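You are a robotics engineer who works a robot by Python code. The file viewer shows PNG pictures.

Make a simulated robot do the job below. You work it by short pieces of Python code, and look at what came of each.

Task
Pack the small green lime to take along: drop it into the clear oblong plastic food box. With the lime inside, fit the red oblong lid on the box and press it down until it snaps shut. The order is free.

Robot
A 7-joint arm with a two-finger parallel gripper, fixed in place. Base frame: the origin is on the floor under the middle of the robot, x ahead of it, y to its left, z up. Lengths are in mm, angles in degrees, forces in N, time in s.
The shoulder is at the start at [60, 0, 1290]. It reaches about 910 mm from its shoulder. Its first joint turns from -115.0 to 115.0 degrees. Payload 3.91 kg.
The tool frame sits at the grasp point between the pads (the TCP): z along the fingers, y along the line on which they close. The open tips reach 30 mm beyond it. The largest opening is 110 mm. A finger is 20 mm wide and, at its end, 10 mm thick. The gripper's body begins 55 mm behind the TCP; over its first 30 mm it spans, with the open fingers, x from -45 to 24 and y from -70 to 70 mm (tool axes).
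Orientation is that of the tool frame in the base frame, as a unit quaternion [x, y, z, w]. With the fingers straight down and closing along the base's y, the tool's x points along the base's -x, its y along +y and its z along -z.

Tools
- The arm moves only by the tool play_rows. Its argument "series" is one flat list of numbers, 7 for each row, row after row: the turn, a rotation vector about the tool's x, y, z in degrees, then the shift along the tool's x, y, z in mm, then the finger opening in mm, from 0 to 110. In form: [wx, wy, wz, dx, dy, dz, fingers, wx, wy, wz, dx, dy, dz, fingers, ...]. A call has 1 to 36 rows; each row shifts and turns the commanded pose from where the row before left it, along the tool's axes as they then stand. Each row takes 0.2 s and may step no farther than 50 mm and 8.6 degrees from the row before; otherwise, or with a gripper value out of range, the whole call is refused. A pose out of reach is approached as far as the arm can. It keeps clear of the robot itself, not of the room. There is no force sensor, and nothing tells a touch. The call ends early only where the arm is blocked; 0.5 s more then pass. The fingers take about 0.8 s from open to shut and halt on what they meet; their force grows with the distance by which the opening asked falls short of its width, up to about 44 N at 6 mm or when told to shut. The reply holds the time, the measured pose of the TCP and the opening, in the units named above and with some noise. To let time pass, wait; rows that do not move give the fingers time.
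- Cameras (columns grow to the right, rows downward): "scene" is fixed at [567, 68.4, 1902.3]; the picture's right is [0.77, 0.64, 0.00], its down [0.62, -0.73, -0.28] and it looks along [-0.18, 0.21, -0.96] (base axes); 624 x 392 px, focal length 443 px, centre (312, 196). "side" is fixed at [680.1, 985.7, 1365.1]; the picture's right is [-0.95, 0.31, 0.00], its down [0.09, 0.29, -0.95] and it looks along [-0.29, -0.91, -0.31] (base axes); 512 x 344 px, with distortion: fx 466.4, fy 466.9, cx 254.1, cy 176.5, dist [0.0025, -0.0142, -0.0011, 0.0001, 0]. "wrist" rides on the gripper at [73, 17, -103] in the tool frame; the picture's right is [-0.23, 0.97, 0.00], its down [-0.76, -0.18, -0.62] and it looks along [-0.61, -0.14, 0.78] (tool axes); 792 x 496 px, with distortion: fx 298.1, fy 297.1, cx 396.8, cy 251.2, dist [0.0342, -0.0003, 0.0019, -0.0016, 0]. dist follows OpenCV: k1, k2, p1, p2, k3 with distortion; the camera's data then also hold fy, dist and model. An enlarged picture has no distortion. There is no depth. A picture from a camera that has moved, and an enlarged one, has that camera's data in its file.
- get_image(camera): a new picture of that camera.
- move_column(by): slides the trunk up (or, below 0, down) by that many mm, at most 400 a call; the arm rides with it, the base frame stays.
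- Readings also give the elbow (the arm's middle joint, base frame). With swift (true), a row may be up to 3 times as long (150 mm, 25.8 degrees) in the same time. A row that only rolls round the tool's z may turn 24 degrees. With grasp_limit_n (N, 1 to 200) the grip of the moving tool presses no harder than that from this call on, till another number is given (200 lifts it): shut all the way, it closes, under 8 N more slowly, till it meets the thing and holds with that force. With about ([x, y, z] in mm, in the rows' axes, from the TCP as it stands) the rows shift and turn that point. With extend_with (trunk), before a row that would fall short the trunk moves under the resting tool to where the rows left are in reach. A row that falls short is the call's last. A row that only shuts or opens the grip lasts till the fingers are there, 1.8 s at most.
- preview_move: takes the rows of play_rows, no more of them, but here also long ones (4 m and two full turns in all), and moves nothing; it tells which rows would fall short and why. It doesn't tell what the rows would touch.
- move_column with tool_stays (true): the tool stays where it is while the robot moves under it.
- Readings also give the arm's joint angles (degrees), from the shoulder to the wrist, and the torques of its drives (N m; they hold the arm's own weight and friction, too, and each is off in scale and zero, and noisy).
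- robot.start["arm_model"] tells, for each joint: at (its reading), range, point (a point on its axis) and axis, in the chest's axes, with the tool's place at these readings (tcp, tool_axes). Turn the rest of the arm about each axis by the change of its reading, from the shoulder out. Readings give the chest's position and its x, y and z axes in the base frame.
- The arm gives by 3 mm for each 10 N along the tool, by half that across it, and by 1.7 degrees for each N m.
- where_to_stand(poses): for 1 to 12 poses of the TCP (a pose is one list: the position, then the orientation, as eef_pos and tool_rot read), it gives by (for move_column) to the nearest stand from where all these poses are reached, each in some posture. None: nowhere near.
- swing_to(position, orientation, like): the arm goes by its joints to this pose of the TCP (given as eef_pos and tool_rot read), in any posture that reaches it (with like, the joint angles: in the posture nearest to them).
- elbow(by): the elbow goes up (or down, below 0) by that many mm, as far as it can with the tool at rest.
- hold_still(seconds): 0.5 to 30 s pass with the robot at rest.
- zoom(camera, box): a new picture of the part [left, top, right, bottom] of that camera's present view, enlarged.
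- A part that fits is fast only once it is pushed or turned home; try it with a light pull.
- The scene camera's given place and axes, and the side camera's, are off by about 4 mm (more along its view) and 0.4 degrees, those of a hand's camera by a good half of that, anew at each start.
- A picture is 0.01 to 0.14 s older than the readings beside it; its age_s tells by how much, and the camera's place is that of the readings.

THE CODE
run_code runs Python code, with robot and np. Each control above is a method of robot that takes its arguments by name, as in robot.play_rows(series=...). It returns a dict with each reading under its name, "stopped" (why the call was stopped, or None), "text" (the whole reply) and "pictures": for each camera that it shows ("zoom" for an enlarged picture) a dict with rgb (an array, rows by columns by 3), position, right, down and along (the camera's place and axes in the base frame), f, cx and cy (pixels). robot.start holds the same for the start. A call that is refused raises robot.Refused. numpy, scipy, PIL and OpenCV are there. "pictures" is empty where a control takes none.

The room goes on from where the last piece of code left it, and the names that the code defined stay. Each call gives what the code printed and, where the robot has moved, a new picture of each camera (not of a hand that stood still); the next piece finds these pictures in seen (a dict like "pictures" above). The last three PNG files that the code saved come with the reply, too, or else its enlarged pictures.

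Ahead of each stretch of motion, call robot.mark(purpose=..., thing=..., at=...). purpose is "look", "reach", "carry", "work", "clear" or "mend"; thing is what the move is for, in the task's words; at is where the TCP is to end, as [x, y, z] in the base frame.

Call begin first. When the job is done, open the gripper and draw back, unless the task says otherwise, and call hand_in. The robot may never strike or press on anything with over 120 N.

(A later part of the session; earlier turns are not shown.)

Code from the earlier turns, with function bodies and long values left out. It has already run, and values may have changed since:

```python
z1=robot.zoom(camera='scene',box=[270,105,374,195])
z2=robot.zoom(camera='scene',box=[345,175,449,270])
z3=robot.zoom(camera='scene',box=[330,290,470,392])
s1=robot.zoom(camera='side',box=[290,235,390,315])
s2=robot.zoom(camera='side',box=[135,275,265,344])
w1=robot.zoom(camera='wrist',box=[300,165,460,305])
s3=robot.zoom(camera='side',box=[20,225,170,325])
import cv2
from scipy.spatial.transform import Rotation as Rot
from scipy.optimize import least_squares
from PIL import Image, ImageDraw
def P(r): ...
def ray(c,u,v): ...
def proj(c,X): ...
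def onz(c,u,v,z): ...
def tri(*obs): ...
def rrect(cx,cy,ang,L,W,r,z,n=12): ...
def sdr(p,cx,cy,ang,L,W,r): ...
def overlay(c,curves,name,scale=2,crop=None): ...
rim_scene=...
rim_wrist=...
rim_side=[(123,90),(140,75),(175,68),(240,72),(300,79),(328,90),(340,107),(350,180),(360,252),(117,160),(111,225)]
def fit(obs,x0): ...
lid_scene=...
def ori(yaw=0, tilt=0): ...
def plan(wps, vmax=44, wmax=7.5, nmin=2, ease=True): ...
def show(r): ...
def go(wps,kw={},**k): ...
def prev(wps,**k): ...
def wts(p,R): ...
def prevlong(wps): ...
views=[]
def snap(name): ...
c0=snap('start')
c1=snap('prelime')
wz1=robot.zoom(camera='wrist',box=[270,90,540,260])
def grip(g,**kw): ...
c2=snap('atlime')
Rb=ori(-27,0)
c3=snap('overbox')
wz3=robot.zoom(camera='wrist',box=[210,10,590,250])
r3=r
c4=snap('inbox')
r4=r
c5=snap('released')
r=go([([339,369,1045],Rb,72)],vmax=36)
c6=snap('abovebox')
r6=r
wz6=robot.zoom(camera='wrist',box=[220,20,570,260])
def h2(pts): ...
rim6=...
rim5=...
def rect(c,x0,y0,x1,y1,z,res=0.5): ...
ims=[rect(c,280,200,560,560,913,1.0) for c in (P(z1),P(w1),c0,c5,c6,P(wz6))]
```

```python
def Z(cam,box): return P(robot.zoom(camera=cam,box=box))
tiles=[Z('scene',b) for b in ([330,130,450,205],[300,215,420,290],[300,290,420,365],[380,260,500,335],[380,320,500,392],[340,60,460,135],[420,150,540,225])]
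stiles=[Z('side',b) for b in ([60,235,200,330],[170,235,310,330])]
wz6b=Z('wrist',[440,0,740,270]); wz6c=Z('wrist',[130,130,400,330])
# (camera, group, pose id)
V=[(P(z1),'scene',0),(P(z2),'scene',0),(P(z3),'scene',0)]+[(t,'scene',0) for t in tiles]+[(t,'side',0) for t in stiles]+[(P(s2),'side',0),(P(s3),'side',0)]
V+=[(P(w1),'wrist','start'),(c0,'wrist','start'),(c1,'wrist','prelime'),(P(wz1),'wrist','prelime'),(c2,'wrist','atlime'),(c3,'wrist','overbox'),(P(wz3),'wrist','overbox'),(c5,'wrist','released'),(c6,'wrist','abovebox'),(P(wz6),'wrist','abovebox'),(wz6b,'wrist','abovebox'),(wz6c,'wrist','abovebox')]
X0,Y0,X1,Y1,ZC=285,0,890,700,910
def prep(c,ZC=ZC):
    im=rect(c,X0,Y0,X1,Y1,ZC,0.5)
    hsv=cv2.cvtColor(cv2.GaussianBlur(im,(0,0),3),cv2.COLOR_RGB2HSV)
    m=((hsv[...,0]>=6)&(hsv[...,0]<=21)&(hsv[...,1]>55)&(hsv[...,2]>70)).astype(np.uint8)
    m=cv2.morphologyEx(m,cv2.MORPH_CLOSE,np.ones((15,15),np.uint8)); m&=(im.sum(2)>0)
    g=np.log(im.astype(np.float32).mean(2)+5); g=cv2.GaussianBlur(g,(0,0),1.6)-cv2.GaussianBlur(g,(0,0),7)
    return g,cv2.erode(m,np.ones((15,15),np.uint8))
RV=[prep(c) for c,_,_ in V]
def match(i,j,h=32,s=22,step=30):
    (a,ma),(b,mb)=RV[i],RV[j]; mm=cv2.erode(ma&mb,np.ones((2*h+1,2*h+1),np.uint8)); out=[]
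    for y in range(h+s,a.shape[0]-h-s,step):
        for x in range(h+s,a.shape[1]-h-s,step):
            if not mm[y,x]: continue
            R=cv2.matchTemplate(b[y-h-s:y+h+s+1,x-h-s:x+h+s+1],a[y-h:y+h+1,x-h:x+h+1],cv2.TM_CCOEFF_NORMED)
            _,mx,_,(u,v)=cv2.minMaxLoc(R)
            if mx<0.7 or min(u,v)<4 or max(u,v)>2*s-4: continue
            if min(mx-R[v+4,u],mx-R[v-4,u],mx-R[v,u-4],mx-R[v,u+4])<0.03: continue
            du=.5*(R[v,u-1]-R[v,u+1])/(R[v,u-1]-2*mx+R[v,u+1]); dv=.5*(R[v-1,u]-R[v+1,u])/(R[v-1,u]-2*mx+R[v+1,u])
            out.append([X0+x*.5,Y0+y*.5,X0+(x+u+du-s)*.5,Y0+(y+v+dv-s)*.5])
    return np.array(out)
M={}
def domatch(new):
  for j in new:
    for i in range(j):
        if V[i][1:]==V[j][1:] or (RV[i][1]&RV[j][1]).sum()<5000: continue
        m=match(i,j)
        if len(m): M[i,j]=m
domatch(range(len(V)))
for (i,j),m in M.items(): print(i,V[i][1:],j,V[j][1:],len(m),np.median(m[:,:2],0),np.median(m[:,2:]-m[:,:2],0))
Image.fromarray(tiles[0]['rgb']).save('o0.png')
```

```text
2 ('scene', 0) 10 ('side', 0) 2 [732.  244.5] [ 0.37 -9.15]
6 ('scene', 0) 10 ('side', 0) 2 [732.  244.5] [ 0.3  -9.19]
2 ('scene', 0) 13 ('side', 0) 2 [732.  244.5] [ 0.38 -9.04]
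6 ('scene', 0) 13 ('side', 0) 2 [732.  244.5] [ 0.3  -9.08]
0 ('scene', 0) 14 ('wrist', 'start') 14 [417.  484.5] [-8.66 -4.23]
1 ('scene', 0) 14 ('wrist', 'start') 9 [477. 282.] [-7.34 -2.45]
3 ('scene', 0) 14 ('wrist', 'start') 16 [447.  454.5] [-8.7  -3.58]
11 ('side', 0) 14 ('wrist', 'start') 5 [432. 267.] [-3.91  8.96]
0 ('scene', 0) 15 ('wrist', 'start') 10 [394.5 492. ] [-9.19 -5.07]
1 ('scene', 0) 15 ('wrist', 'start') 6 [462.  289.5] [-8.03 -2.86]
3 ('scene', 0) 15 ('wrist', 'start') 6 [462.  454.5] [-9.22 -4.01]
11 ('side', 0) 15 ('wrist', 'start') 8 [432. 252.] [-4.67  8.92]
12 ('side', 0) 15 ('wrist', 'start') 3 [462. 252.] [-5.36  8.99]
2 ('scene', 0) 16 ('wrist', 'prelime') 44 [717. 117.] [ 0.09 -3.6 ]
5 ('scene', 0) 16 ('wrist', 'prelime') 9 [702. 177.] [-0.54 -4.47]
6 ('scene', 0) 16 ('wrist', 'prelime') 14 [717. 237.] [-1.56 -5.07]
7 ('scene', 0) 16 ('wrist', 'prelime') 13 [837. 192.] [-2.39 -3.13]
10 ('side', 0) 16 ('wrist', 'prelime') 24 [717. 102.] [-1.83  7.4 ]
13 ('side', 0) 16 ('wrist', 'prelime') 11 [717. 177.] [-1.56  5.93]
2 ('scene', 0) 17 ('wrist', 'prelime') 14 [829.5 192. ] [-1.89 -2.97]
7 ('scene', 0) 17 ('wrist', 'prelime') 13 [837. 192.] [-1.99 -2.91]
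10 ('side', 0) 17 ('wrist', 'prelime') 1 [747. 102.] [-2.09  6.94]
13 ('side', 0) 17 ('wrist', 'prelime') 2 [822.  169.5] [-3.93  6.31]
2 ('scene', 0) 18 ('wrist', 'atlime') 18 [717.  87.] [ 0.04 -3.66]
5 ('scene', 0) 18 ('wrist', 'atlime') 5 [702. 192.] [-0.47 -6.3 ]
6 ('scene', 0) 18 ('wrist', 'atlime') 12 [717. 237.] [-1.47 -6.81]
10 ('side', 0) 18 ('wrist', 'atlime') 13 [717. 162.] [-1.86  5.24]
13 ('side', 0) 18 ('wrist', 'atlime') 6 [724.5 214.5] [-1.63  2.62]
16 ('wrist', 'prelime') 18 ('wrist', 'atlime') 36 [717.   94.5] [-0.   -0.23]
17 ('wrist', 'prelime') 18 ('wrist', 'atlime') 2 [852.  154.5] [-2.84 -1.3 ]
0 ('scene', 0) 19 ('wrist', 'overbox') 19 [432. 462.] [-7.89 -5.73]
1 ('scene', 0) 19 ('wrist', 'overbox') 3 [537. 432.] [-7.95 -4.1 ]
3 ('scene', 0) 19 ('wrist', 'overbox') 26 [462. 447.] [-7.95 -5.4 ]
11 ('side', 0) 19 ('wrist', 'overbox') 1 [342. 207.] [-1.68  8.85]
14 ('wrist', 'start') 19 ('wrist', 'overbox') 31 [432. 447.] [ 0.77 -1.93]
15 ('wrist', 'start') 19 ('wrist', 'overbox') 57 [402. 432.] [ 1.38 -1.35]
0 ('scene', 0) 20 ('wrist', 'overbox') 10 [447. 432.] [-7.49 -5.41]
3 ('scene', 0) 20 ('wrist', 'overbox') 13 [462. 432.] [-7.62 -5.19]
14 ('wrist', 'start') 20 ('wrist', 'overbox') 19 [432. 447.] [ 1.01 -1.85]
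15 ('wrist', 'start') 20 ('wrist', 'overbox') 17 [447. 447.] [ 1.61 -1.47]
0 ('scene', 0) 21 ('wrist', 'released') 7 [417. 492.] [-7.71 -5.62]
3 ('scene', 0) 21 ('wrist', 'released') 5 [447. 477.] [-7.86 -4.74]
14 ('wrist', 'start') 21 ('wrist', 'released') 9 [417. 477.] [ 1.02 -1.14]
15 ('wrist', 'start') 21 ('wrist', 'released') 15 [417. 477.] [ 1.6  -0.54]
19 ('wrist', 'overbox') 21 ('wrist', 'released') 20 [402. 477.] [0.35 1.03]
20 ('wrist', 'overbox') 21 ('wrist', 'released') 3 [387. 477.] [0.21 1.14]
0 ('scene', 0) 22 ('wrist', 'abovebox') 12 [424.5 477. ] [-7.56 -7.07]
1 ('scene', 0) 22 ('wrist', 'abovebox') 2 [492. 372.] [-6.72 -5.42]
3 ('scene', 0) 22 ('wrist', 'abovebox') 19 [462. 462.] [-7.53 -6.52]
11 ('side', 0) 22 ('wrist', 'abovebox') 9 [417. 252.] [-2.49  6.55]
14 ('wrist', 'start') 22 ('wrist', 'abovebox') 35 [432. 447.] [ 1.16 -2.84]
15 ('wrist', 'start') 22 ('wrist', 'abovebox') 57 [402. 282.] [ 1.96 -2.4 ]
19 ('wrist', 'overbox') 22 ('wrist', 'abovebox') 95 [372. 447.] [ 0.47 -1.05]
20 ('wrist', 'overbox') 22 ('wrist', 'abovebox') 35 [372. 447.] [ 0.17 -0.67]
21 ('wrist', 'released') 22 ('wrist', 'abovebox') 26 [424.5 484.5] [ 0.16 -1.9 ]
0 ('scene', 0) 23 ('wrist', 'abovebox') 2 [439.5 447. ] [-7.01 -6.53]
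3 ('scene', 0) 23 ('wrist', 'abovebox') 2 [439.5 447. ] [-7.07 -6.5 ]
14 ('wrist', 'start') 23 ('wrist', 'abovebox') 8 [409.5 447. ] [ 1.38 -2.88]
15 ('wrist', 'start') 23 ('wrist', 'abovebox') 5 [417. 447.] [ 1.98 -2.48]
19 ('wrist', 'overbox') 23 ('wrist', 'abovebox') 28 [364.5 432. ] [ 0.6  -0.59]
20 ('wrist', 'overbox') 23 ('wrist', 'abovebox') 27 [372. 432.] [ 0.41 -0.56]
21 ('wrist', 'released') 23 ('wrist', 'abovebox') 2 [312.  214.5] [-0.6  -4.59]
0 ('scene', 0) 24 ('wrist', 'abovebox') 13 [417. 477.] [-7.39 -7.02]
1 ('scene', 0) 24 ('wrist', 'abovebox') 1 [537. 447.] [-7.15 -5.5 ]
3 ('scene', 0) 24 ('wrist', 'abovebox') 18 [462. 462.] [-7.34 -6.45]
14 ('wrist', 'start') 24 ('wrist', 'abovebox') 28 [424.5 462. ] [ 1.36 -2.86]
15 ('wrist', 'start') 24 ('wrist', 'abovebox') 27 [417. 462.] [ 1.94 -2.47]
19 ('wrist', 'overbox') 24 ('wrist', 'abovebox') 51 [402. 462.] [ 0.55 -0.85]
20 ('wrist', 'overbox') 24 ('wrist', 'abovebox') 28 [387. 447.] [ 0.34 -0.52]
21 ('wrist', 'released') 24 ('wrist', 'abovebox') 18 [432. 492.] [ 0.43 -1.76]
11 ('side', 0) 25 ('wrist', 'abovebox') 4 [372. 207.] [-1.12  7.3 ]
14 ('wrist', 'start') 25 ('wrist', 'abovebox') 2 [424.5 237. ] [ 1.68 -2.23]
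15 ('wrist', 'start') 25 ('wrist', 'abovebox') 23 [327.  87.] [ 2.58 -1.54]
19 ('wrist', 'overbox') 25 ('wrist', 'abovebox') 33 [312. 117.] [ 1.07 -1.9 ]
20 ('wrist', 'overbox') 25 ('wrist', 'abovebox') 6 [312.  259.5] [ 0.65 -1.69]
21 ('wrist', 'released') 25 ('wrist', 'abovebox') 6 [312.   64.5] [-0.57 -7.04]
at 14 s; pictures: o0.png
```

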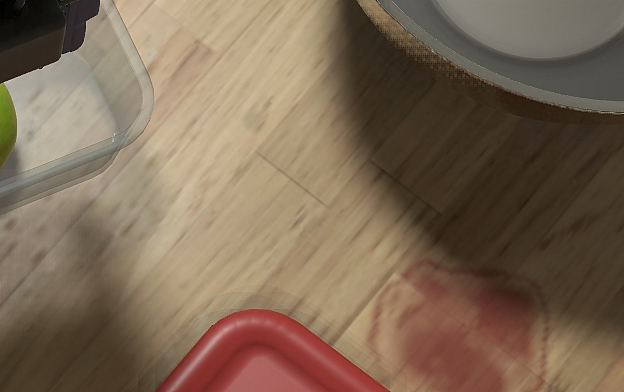

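```python
def rays(c,uv):
    uv=np.asarray(uv,float); fx=c['f']; fy=c.get('fy',fx)
    if c.get('dist') is not None:
        K=np.array([[fx,0,c['cx']],[0,fy,c['cy']],[0,0,1.]]); xy=cv2.undistortPoints(uv[:,None,:].copy(),K,np.array(c['dist'],float))[:,0]
    else: xy=(uv-[c['cx'],c['cy']])/[fx,fy]
    return np.c_[xy,np.ones(len(xy))]
def axes(c): return np.array([c['right'],c['down'],c['along']]).T
def corr(c,d,e=None,off=-0.5):
    c=dict(c); A=axes(c); p=np.array(c['position'])+A@d[:3]; A=A@Rot.from_rotvec(d[3:6],degrees=True).as_matrix()
    if e is not None: p=p+e[:3]; A=Rot.from_rotvec(e[3:6],degrees=True).as_matrix()@A
    c['position']=p; c['right'],c['down'],c['along']=A.T; c['cx']=c['cx']+off; c['cy']=c['cy']+off
    return c
def hit(c,uv,z):
    D=rays(c,uv)@axes(c).T; return c['position']+D*((z-c['position'][2])/D[:,2])[:,None]
def runBA(extra=None,x0e=[],sp=0.5,sr=0.1):
    poses=sorted({v[2] for v in V if v[1]=='wrist'})
    OB=[(i,j,proj(V[i][0],np.c_[m[:,:2],np.full(len(m),ZC)]),proj(V[j][0],np.c_[m[:,2:],np.full(len(m),ZC)])) for (i,j),m in M.items()]
    n=19+6*len(poses)
    def cam(x,c,g,pid=None):
        d={'scene':x[0:6],'side':x[6:12],'wrist':x[12:18]}[g]
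        e=x[19+6*poses.index(pid):25+6*poses.index(pid)] if (g=='wrist' and pid in poses) else None
        return corr(c,d,e)
    def res(x):
        C=[cam(x,*v) for v in V]; out=[]
        for i,j,a,b in OB:
            d=(hit(C[i],a,x[18])-hit(C[j],b,x[18]))[:,:2].ravel()/0.5
            d=np.sign(d)*np.sqrt(2*(np.sqrt(1+d*d)-1)); out.append(d*min(1,np.sqrt(10/len(a))))
        out+=[x[0:6]/[3,3,5,.3,.3,.3],x[6:12]/[3,3,5,.3,.3,.3],x[12:18]/[1.8,1.8,3,.2,.2,.2],x[19:n]/np.tile([sp]*3+[sr]*3,len(poses))]
        if extra: out.append(extra(x[n:],lambda *a:cam(x,*a),x))
        return np.concatenate(out)
    x0=np.r_[np.zeros(n),x0e]; x0[18]=ZC
    s=least_squares(res,x0,x_scale='jac',diff_step=None); x=s.x
    sd=np.sqrt(np.diag(np.linalg.inv(s.jac.T@s.jac)))
    print('cost',s.cost,len(s.fun)); print('scene',x[:6],'\nside',x[6:12],'\nwrist',x[12:18],sd[12:18],'\nz',x[18],sd[18])
    for k,p in enumerate(poses): print(p,x[19+6*k:25+6*k])
    print('extra',x[n:],sd[n:])
    return x,(lambda *a:cam(x,*a)),x[n:]
boxobs=[((P(wz6),'wrist','abovebox'),rim6),((c5,'wrist','released'),rim5),((P(w1),'wrist','start'),rim_wrist),((P(z1),'scene',0),rim_scene),((P(s1),'side',0),rim_side)]
def exbox(b,cam,x):
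    # rim as a bead of radius b[7] round a centre line
    out=[]
    for v,pts in boxobs:
        c=cam(*v); X=hit(c,pts,b[6]); sd=sdr(X,*b[:6]); eps=1e-3
        nx=(sdr(X+[eps,0,0],*b[:6])-sd)/eps; ny=(sdr(X+[0,eps,0],*b[:6])-sd)/eps
        D=X-c['position']; t=(D[:,0]*nx+D[:,1]*ny)/D[:,2]
        out.append((sd/np.sqrt(1+t*t)-b[7])/0.5)
    out.append([(b[7]-2)/1.0])
    return np.concatenate(out)
x,cam,b=runBA(exbox,[337,367,63,158,86,24,965,2])
```

```text
cost 198.1005915231278 2546
scene [ 0.79 -1.88 -9.43 -0.27 -0.44 -0.51] 
side [-0.66  0.97 -3.56 -0.17  0.09 -0.09] 
wrist [ 1.84 -0.08 -1.47 -0.16 -0.29 -0.08] [0.91 1.31 1.29 0.06 0.06 0.06] 
z 907.8367344501333 1.7453704571037922
abovebox [ 0.17  1.08 -0.49  0.02 -0.03 -0.03]
atlime [-0.39  0.41  0.26 -0.05 -0.02  0.09]
overbox [ 0.65  0.32  0.2  -0.02  0.03  0.02]
prelime [-0.04 -0.36  0.17 -0.01 -0.03  0.01]
released [-0.33 -1.21 -0.24  0.    0.06 -0.11]
start [-0.09 -0.31  0.02 -0.02 -0.04 -0.02]
extra [337.03 368.16  63.22 155.54  84.15  22.19 965.76   3.09] [0.86 0.97 0.13 1.18 1.2  0.72 1.72 0.56]
at 14 s; pictures: none, as the robot has not moved
```

```python
a_=np.radians(13.12); el=np.arcsin(0.7817)
alongT=np.array([-np.cos(el)*np.cos(a_),-np.cos(el)*np.sin(a_),np.sin(el)]); rightT=np.array([-np.sin(a_),np.cos(a_),0]); downT=np.cross(alongT,rightT)
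for c,rr in ((c0,robot.start),(c3,r3),(c4,r4),(c6,r6)):
    Q=Rot.from_quat(rr['tool_rot']).inv(); print(Q.apply(c['position']-np.array(rr['eef_pos'])),np.round(Q.apply(c['along']),4).tolist(),np.round(Q.apply(c['right']),4).tolist())
def intool(c):
    c=dict(c); c['position']=np.array([73.,17.,-102.7]); c['right'],c['down'],c['along']=rightT,downT,alongT; return c
def toolpose(c):
    A=axes(c)@np.array([rightT,downT,alongT]); R=Rot.from_matrix(A); return c['position']-R.apply([73.,17.,-102.7]),R
tipobs=[(P(wz1),78.0,h2([(273,660),(353,838),(1210,457)])),(P(wz6),71.8,h2([(488,750),(543,880),(1097,618)]))]
def extips(t,cam,x):
    out=[]
    for c,g,pts in tipobs:
        cc=cam(intool(c),'wrist'); h=g/2+t[2]
        uv=proj(cc,[[t[1],-h,t[0]],[-t[1],-h,t[0]],[t[1],h,t[0]]]); out.append(((uv-np.array(pts))/c['f']*150/0.4).ravel())
    out.append([(t[0]-30)/1,(t[1]-10)/.5,t[2]/.7]); return np.concatenate(out)
ex2=lambda e,cam,x: np.r_[exbox(e[:8],cam,x),extips(e[8:11],cam,x)]
x,cam,e=runBA(ex2,list(b)+[30,10,0]); b=e[:8]; zc=x[18]
cz2=cam(P(z2),'scene'); cs2=cam(P(s2),'side'); cw1=cam(P(w1),'wrist','start')
for zz in (918,922,926):
    X=hit(cz2,lid_scene,zz); s=least_squares(lambda q:sdr(X,*q),[560,340,0,165,95,25]); print('lid',zz,s.x,np.std(s.fun))
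lid1=s.x
overlay(cs2,[(rrect(*lid1,zc),'yellow'),(rrect(*lid1,zc+20),'cyan')],'o0.png',scale=3)
overlay(cw1,[(rrect(*lid1,zc),'yellow'),(rrect(*lid1,zc+20),'cyan')],'o1.png',scale=5,crop=[330,370,580,496])
```

```text
[  72.73   16.15 -101.7 ] [-0.6073, -0.1417, 0.7817] [-0.2259, 0.9742, 0.0011]
[  73.04   17.02 -102.77] [-0.6064, -0.1401, 0.7827] [-0.2259, 0.9741, -0.0006]
[  72.62   18.63 -101.94] [-0.609, -0.1395, 0.7808] [-0.2243, 0.9746, -0.0008]
[  72.34   16.42 -101.87] [-0.6083, -0.1403, 0.7812] [-0.2247, 0.9744, -0.0001]
cost 201.55613694479044 2561
scene [  0.21  -1.52 -10.29  -0.29  -0.48  -0.51] 
side [-0.49  0.78 -2.97 -0.17  0.07 -0.09] 
wrist [ 0.4  -0.2  -1.14 -0.17 -0.29 -0.08] [0.23 0.58 1.11 0.06 0.06 0.06] 
z 907.3058670069594 1.156071182810934
abovebox [ 0.38  1.02 -0.53  0.02 -0.04 -0.03]
atlime [-0.5   0.45  0.23 -0.05 -0.01  0.1 ]
overbox [ 0.84  0.27  0.15 -0.02  0.02  0.03]
prelime [-0.18 -0.33  0.22 -0.01 -0.03  0.02]
released [-0.09 -1.29 -0.33  0.01  0.05 -0.11]
start [-0.47 -0.15  0.17 -0.01 -0.02 -0.02]
extra [336.5  366.88  63.22 155.75  84.34  22.26 965.34   3.04  29.63   9.78
   0.69] [0.59 0.45 0.12 1.17 1.2  0.72 1.15 0.56 0.91 0.19 0.33]
lid 918 [563.57 352.68   1.54 168.63  98.56  28.56] 0.7419915126163923
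lid 922 [563.58 351.53   1.54 167.95  98.17  28.44] 0.7390074590574647
lid 926 [563.6  350.39   1.54 167.28  97.77  28.33] 0.736023405507612
at 14 s; pictures: o0.png, o1.png
```

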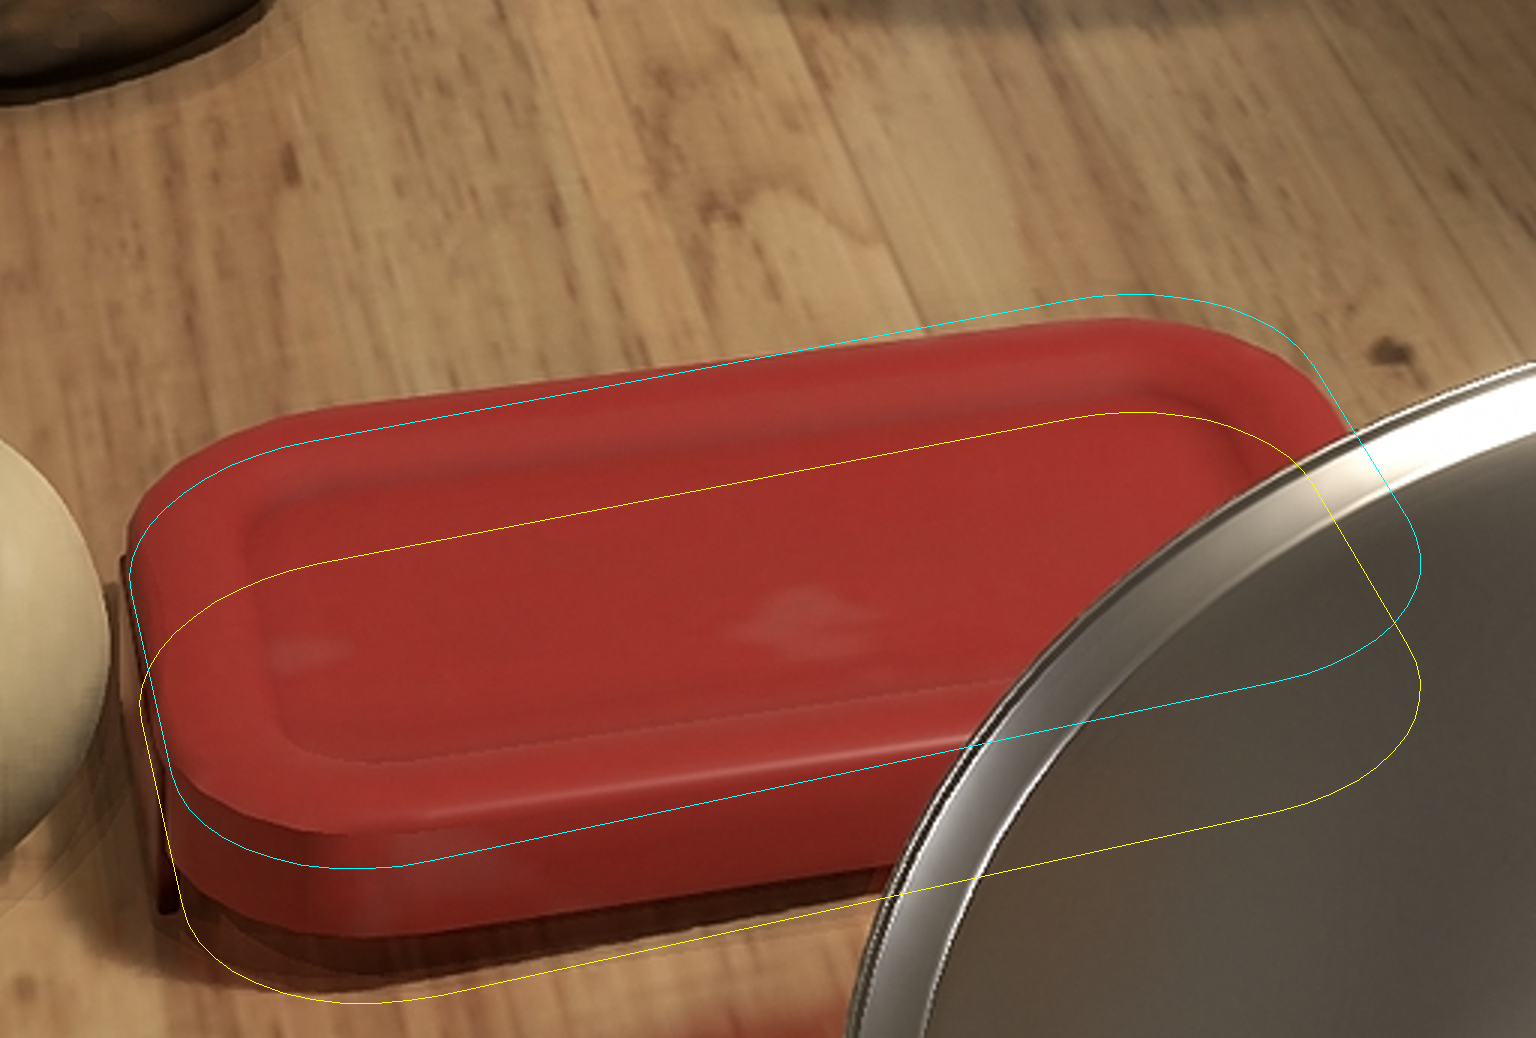

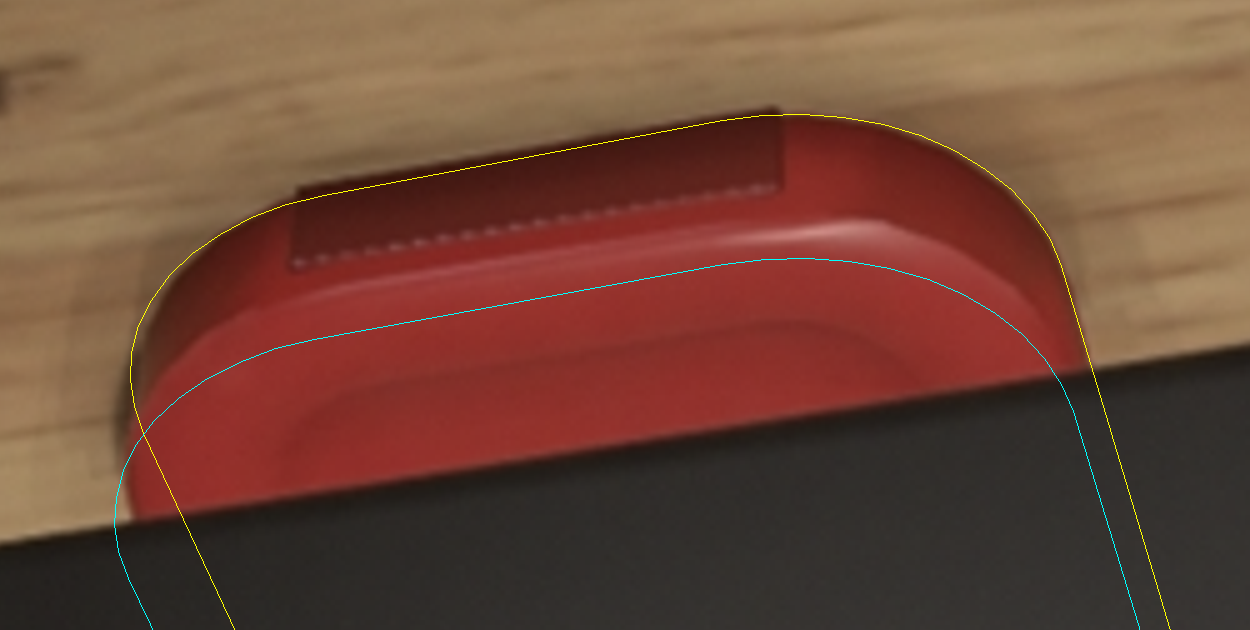

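```python
l1=Z('side',[138,290,224,344]); l2=Z('scene',[345,183,449,265]); l3=Z('side',[180,280,266,338])
overlay(l1,[],'o0.png',scale=3); overlay(l2,[],'o1.png',scale=2); overlay(l3,[],'o2.png',scale=2)
```

```text
at 14 s; pictures: o0.png, o1.png, o2.png
```

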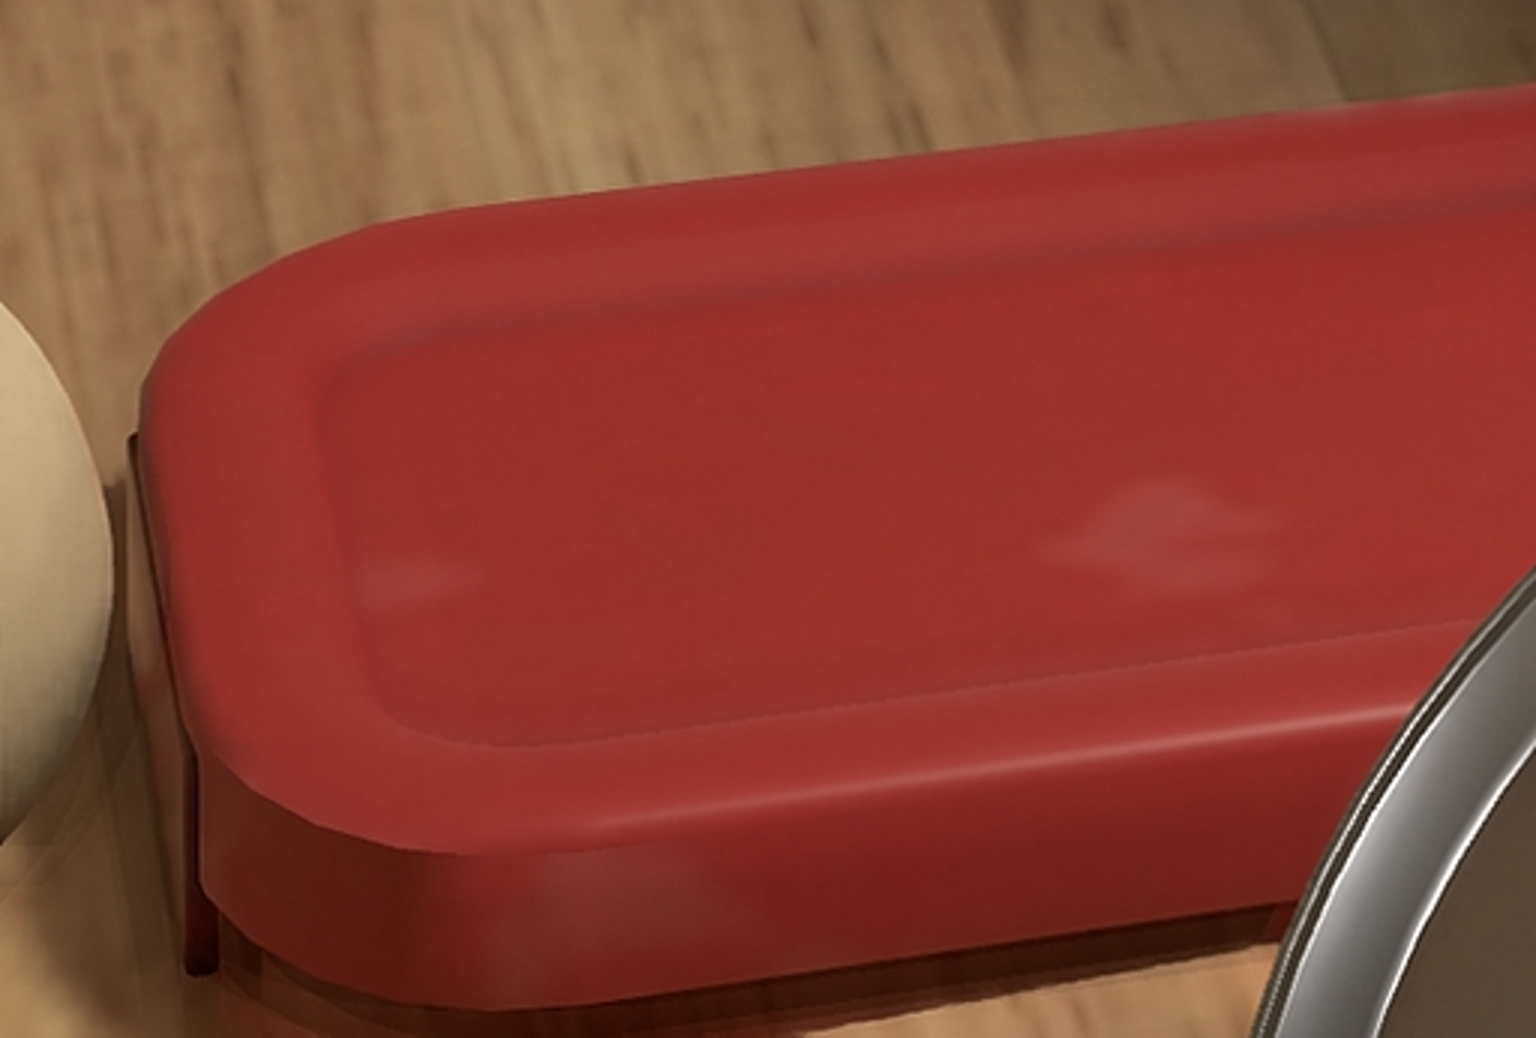

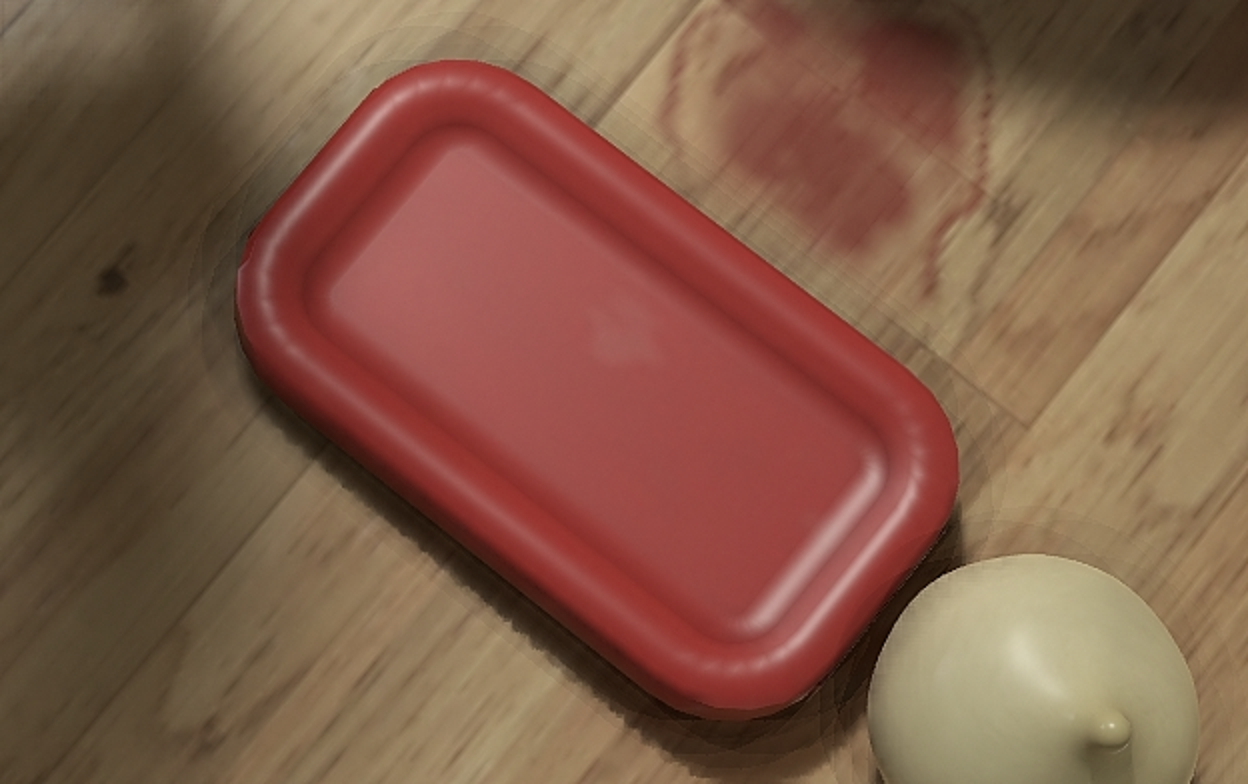

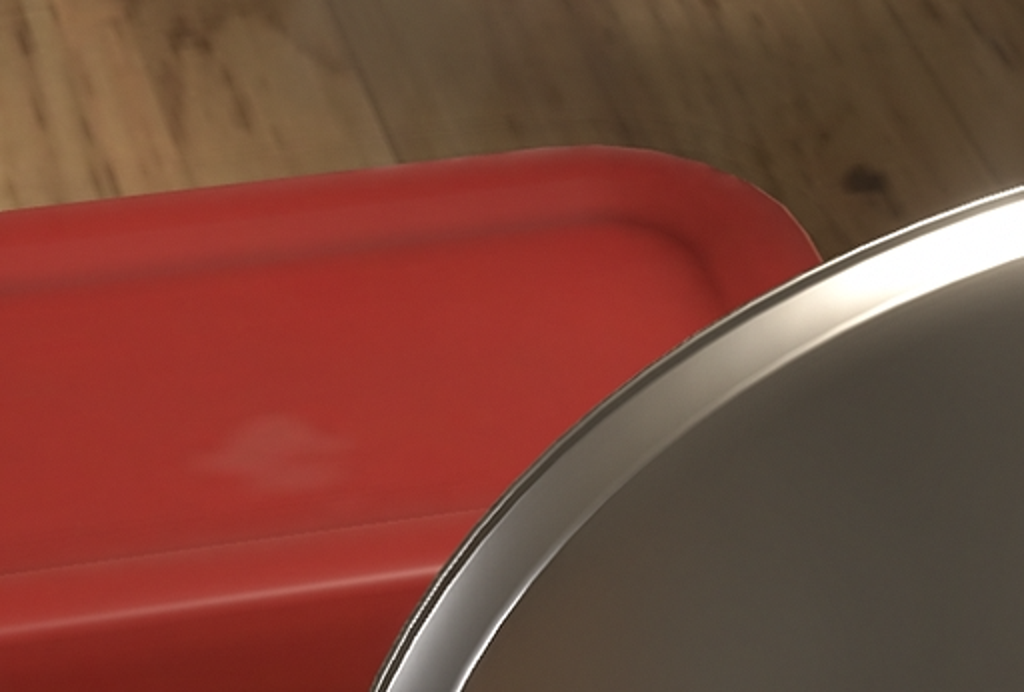

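```python
def hs(pts,s): return [((u+.5)/s-.5,(v+.5)/s-.5) for u,v in pts]
def lidR(q): return Rot.from_euler('ZYX',[q[3],q[4],q[5]],degrees=True)
def lidcurve(q,dims,z,inset=0,n=16):
    return lidR(q).apply(rrect(0,0,0,dims[0]-2*inset,dims[1]-2*inset,dims[2]-inset,z,n))+q[:3]
def dense(X,k=12):
    Y=np.roll(X,-1,0); t=np.linspace(0,1,k,endpoint=False)[None,:,None]; return (X[:,None]*(1-t)+Y[:,None]*t).reshape(-1,3)
def pdist(poly,pts):
    a=poly; d=np.roll(poly,-1,0)-a; pts=np.array(pts,float)
    w=pts[:,None]-a[None]; t=np.clip((w*d).sum(2)/((d*d).sum(1)+1e-12),0,1); e=w-t[...,None]*d; n=np.linalg.norm(e,axis=2); k=n.argmin(1); i=np.arange(len(pts))
    area=np.sum(a[:,0]*d[:,1]-a[:,1]*d[:,0])
    return n[i,k]*np.sign((d[k,1]*e[i,k,0]-d[k,0]*e[i,k,1])*area)
from scipy.spatial import ConvexHull
def lidres(c,q,dims,kind,pts):
    # origin: top of the skirt (crease); dims L,W,r,H,crown,inset
    if kind=='top': uv=proj(c,lidcurve(q,dims,0))
    elif kind=='bot': uv=proj(c,lidcurve(q,dims,-dims[3]))
    else:
        uv=proj(c,np.vstack([lidcurve(q,dims,0),lidcurve(q,dims,-dims[3]),lidcurve(q,dims,dims[4],dims[5])])); uv=uv[ConvexHull(uv).vertices]
    return pdist(uv,pts)/c['f']*np.linalg.norm(q[:3]-c['position'])
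lobs=[((l1,'side'),'top',hs([(215,760),(290,812),(380,843),(470,854),(560,850),(800,816),(1100,770),(1380,727)],3)),
((l1,'side'),'bot',hs([(215,905),(290,962),(380,998),(480,1010),(580,1003),(900,958),(1270,904)],3)),
((l1,'side'),'sil',hs([(142,385),(170,338),(225,294),(300,254),(380,224),(460,209),(800,168),(1200,121),(1520,85)],3)),
((l3,'side'),'sil',hs([(10,211),(400,164),(550,147),(600,145),(660,152),(730,174),(780,205),(818,255)],2)),
((l2,'scene'),'sil',hs([(236,305),(243,340),(265,380),(400,487),(640,684),(690,710),(740,719),(790,708),(955,500),(958,455),(945,415),(912,372),(700,213),(520,78),(485,63),(450,59),(410,68)],2)),
((P(w1),'wrist','start'),'sil',[(330+u,370+v) for u,v in hs([(135,400),(160,305),(215,245),(280,212),(820,117),(920,137),(1000,185),(1050,245),(1085,350)],5)]),
((P(w1),'wrist','start'),'top',[(330+u,370+v) for u,v in hs([(175,360),(230,322),(300,298),(900,225),(980,265),(1030,310)],5)])]
def fitlid(lobs,q0,d0):
    def res(y): return np.concatenate([lidres(cam(*v),y[:6],y[6:],k,p) for v,k,p in lobs]+[[(y[10]-2)/2,(y[11]-3)/2]])
    s=least_squares(res,np.r_[q0,d0],loss='soft_l1',f_scale=.5); print(s.x[:6],s.x[6:],'rms',np.std(s.fun)); return s.x[:6],s.x[6:]
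ql,dl=fitlid(lobs,[563,351,928,1.5,-3.5,0],[166,96,28,16,2,3])
def lo(c,q,d,name,**k): overlay(c,[(lidcurve(q,d,0),'cyan'),(lidcurve(q,d,-d[3]),'yellow')],name,**k)
lo(cam(l1,'side'),ql,dl,'o0.png',scale=2); lo(cam(l2,'scene'),ql,dl,'o1.png',scale=2); lo(cam(P(w1),'wrist','start'),ql,dl,'o2.png',scale=4,crop=[330,370,580,496])
print(lidR(ql).apply([[-dl[0]/2,0,-dl[3]],[dl[0]/2,0,-dl[3]]])+ql[:3],zc)
```

```text
[563.32 350.2  927.32   0.19  -3.46  -0.08] [169.6   96.33  29.02  15.01   2.66   2.92] rms 0.3078020978582696
[[479.58 349.91 907.22]
 [648.87 350.47 917.47]] 907.3058670069594
at 14 s; pictures: o0.png, o1.png, o2.png
```

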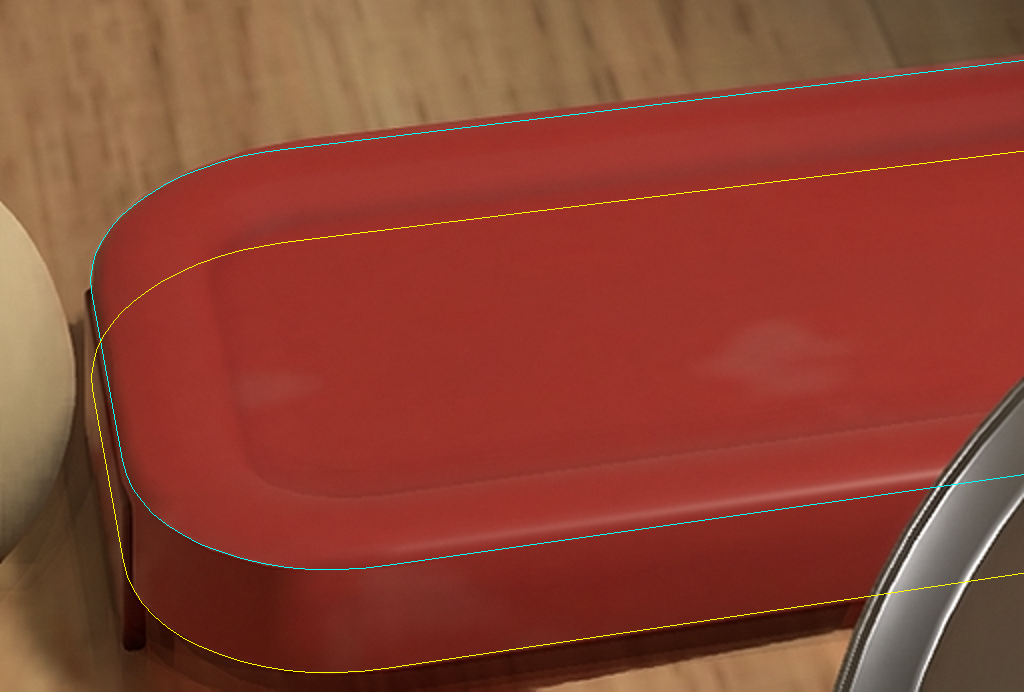

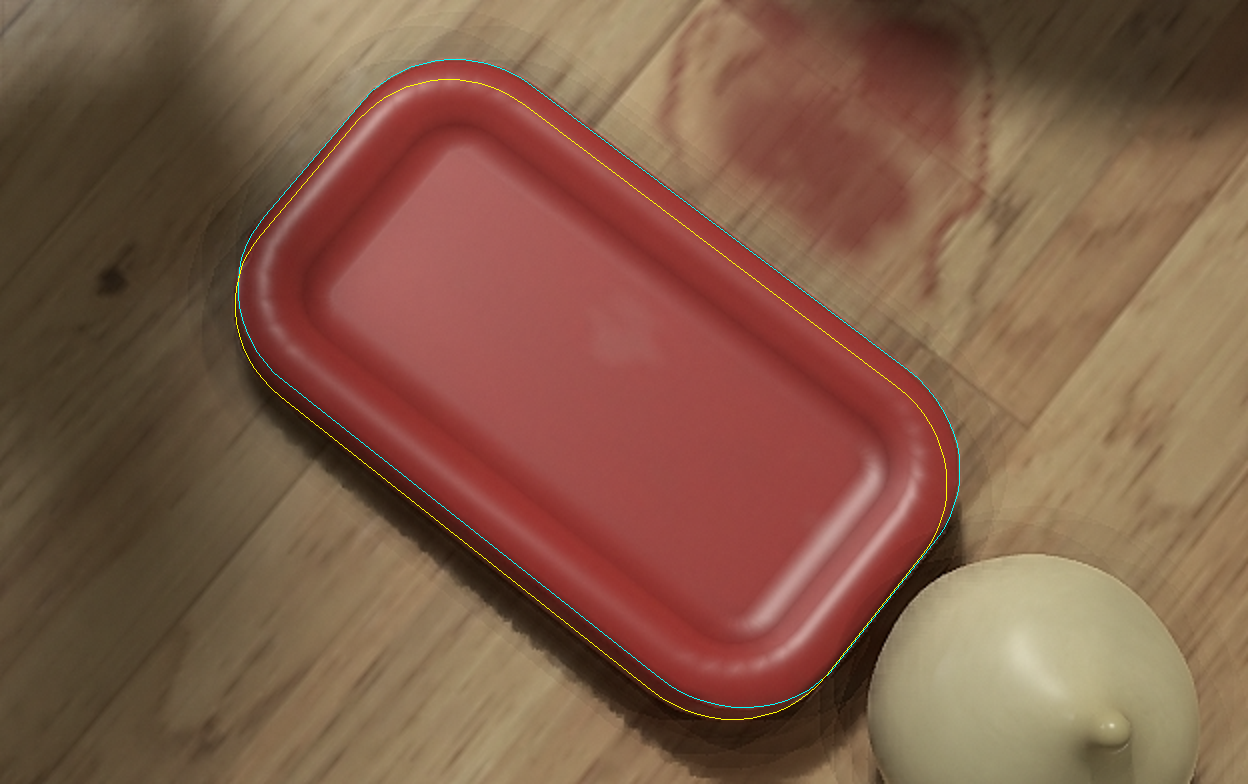

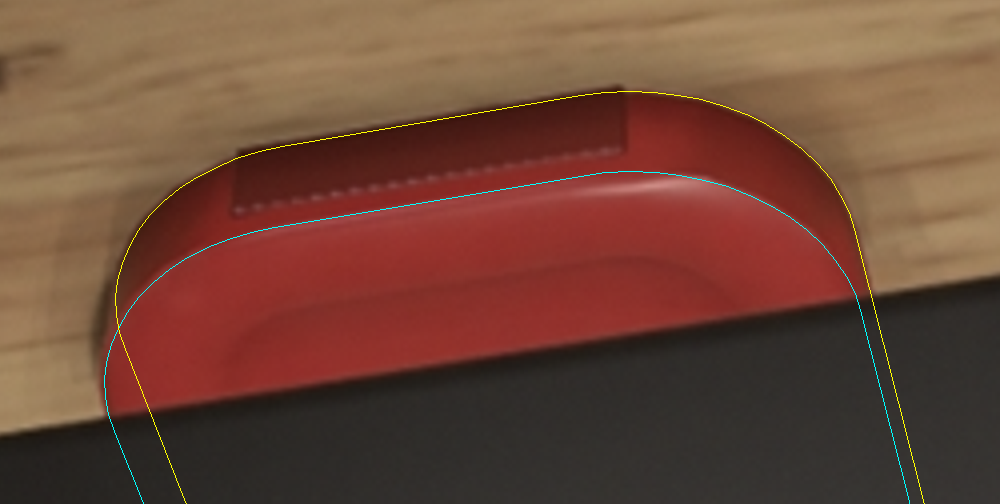

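```python
Rg=ori(0.2,3.46); zg=Rg.apply([0,0,1]); gp=ql[:3]-zg*14
print(gp)
robot.mark(purpose='reach',thing='red oblong lid',at=[float(v) for v in gp])
r=go([([470,357,1042],ori(-9,2),105),(gp-zg*62,Rg,110)]); r7=r
c7=snap('prelid'); wz7=Z('wrist',[230,0,570,300]); sd7=Z('side',[135,240,275,344]); sc7=Z('scene',[335,160,465,270])
lo(cam(wz7,'wrist'),ql,dl,'o0.png',scale=2)
```

```text
[562.47 350.2  941.3 ]
t 16.2 pos [557.9, 351.9, 1004.1] err [-0.83  1.71  0.91] rot err [0.12, 0.02, -0.31] grip 108.9 stopped None
 joints [-39.5, 65.1, -7.1, 74.4, 7.6, 38.1, 30.7] tq [1.04, -23.01, -1.51, -5.45, -0.31, -0.22, 0.11] elbow [345.4, 231.9, 1420.8] chest [0.8, 0.2, 1290.5]
at 16 s; pictures: scene, wrist, side, o0.png
```

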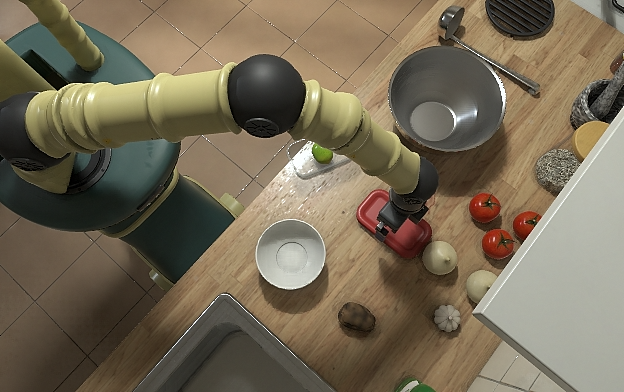

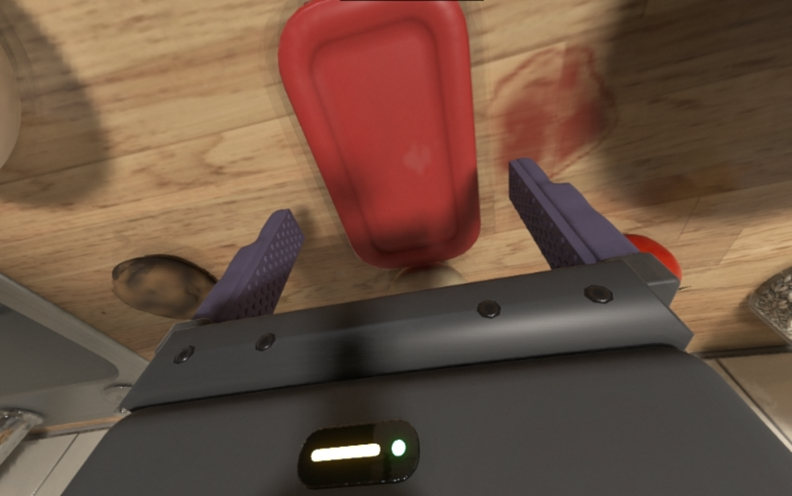

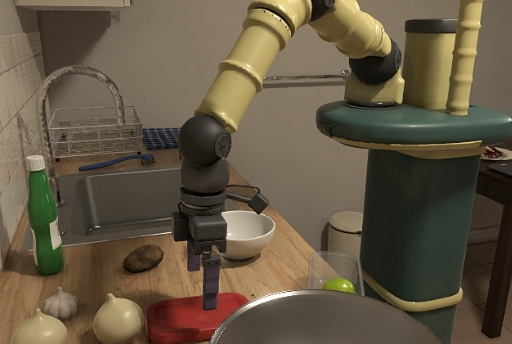

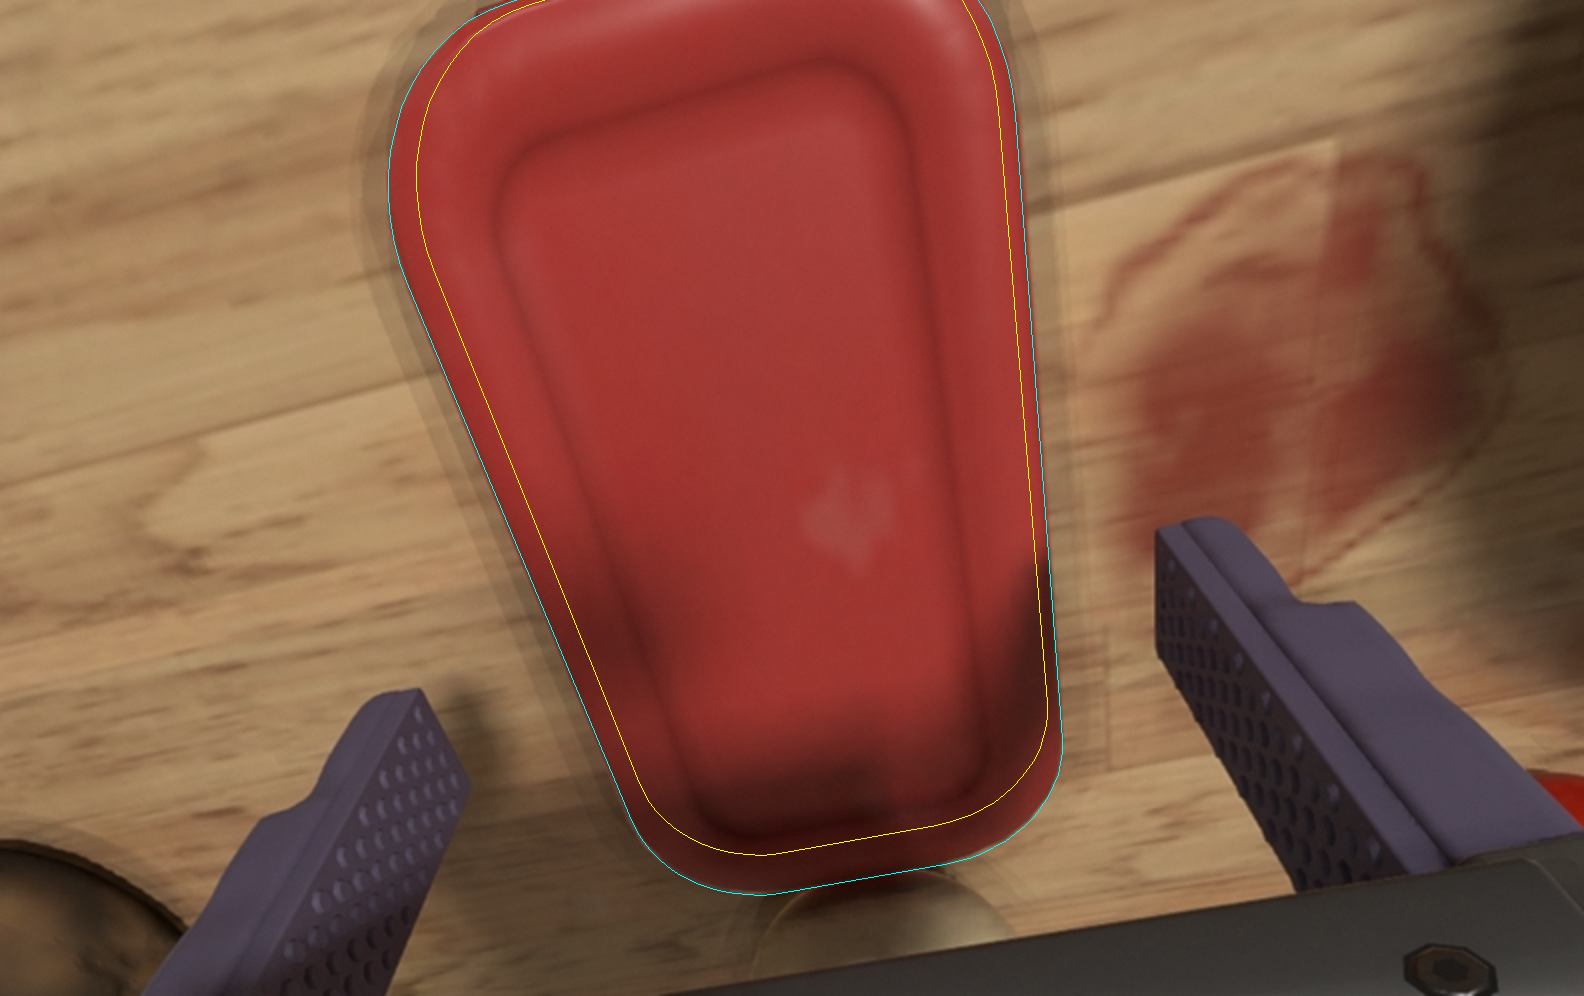

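```python
r=go([(gp+[0,-0.5,-0.5],Rg,110)],vmax=24); r8=r
c8=snap('atlid')
r=grip(0,grasp_limit_n=40); r9=r
c9=snap('lidgrip'); wz9=Z('wrist',[180,0,620,310]); sd9=Z('side',[135,260,275,344])
lo(cam(wz9,'wrist'),ql,dl,'o0.png',scale=2); lo(cam(sd9,'side'),ql,dl,'o1.png',scale=2)
```

```text
t 17.3 pos [562.2, 350.5, 941.6] err [-0.27  0.8   0.8 ] rot err [0.12, 0.02, -0.31] grip 108.9 stopped None
 joints [-38.9, 72.9, -6.6, 69.5, 7.9, 35.2, 30.7] tq [1.36, -23.11, -1.12, -5.13, -0.34, -0.08, -0.01] elbow [357.6, 236.7, 1369.1] chest [0.9, 0.0, 1290.5]
t 18.2 pos [561.9, 350.0, 941.4] err [-0.57  0.3   0.6 ] rot err [0.21, 0.25, 0.26] grip 96.8 stopped None
 joints [-38.8, 72.8, -6.5, 69.7, 7.7, 35.1, 30.3] tq [1.11, -23.72, -1.2, -5.17, -0.3, -0.13, 0.02] elbow [359.6, 235.2, 1367.7] chest [1.1, 0.0, 1290.5]
at 18 s; pictures: scene, wrist, side, o0.png, o1.png
```

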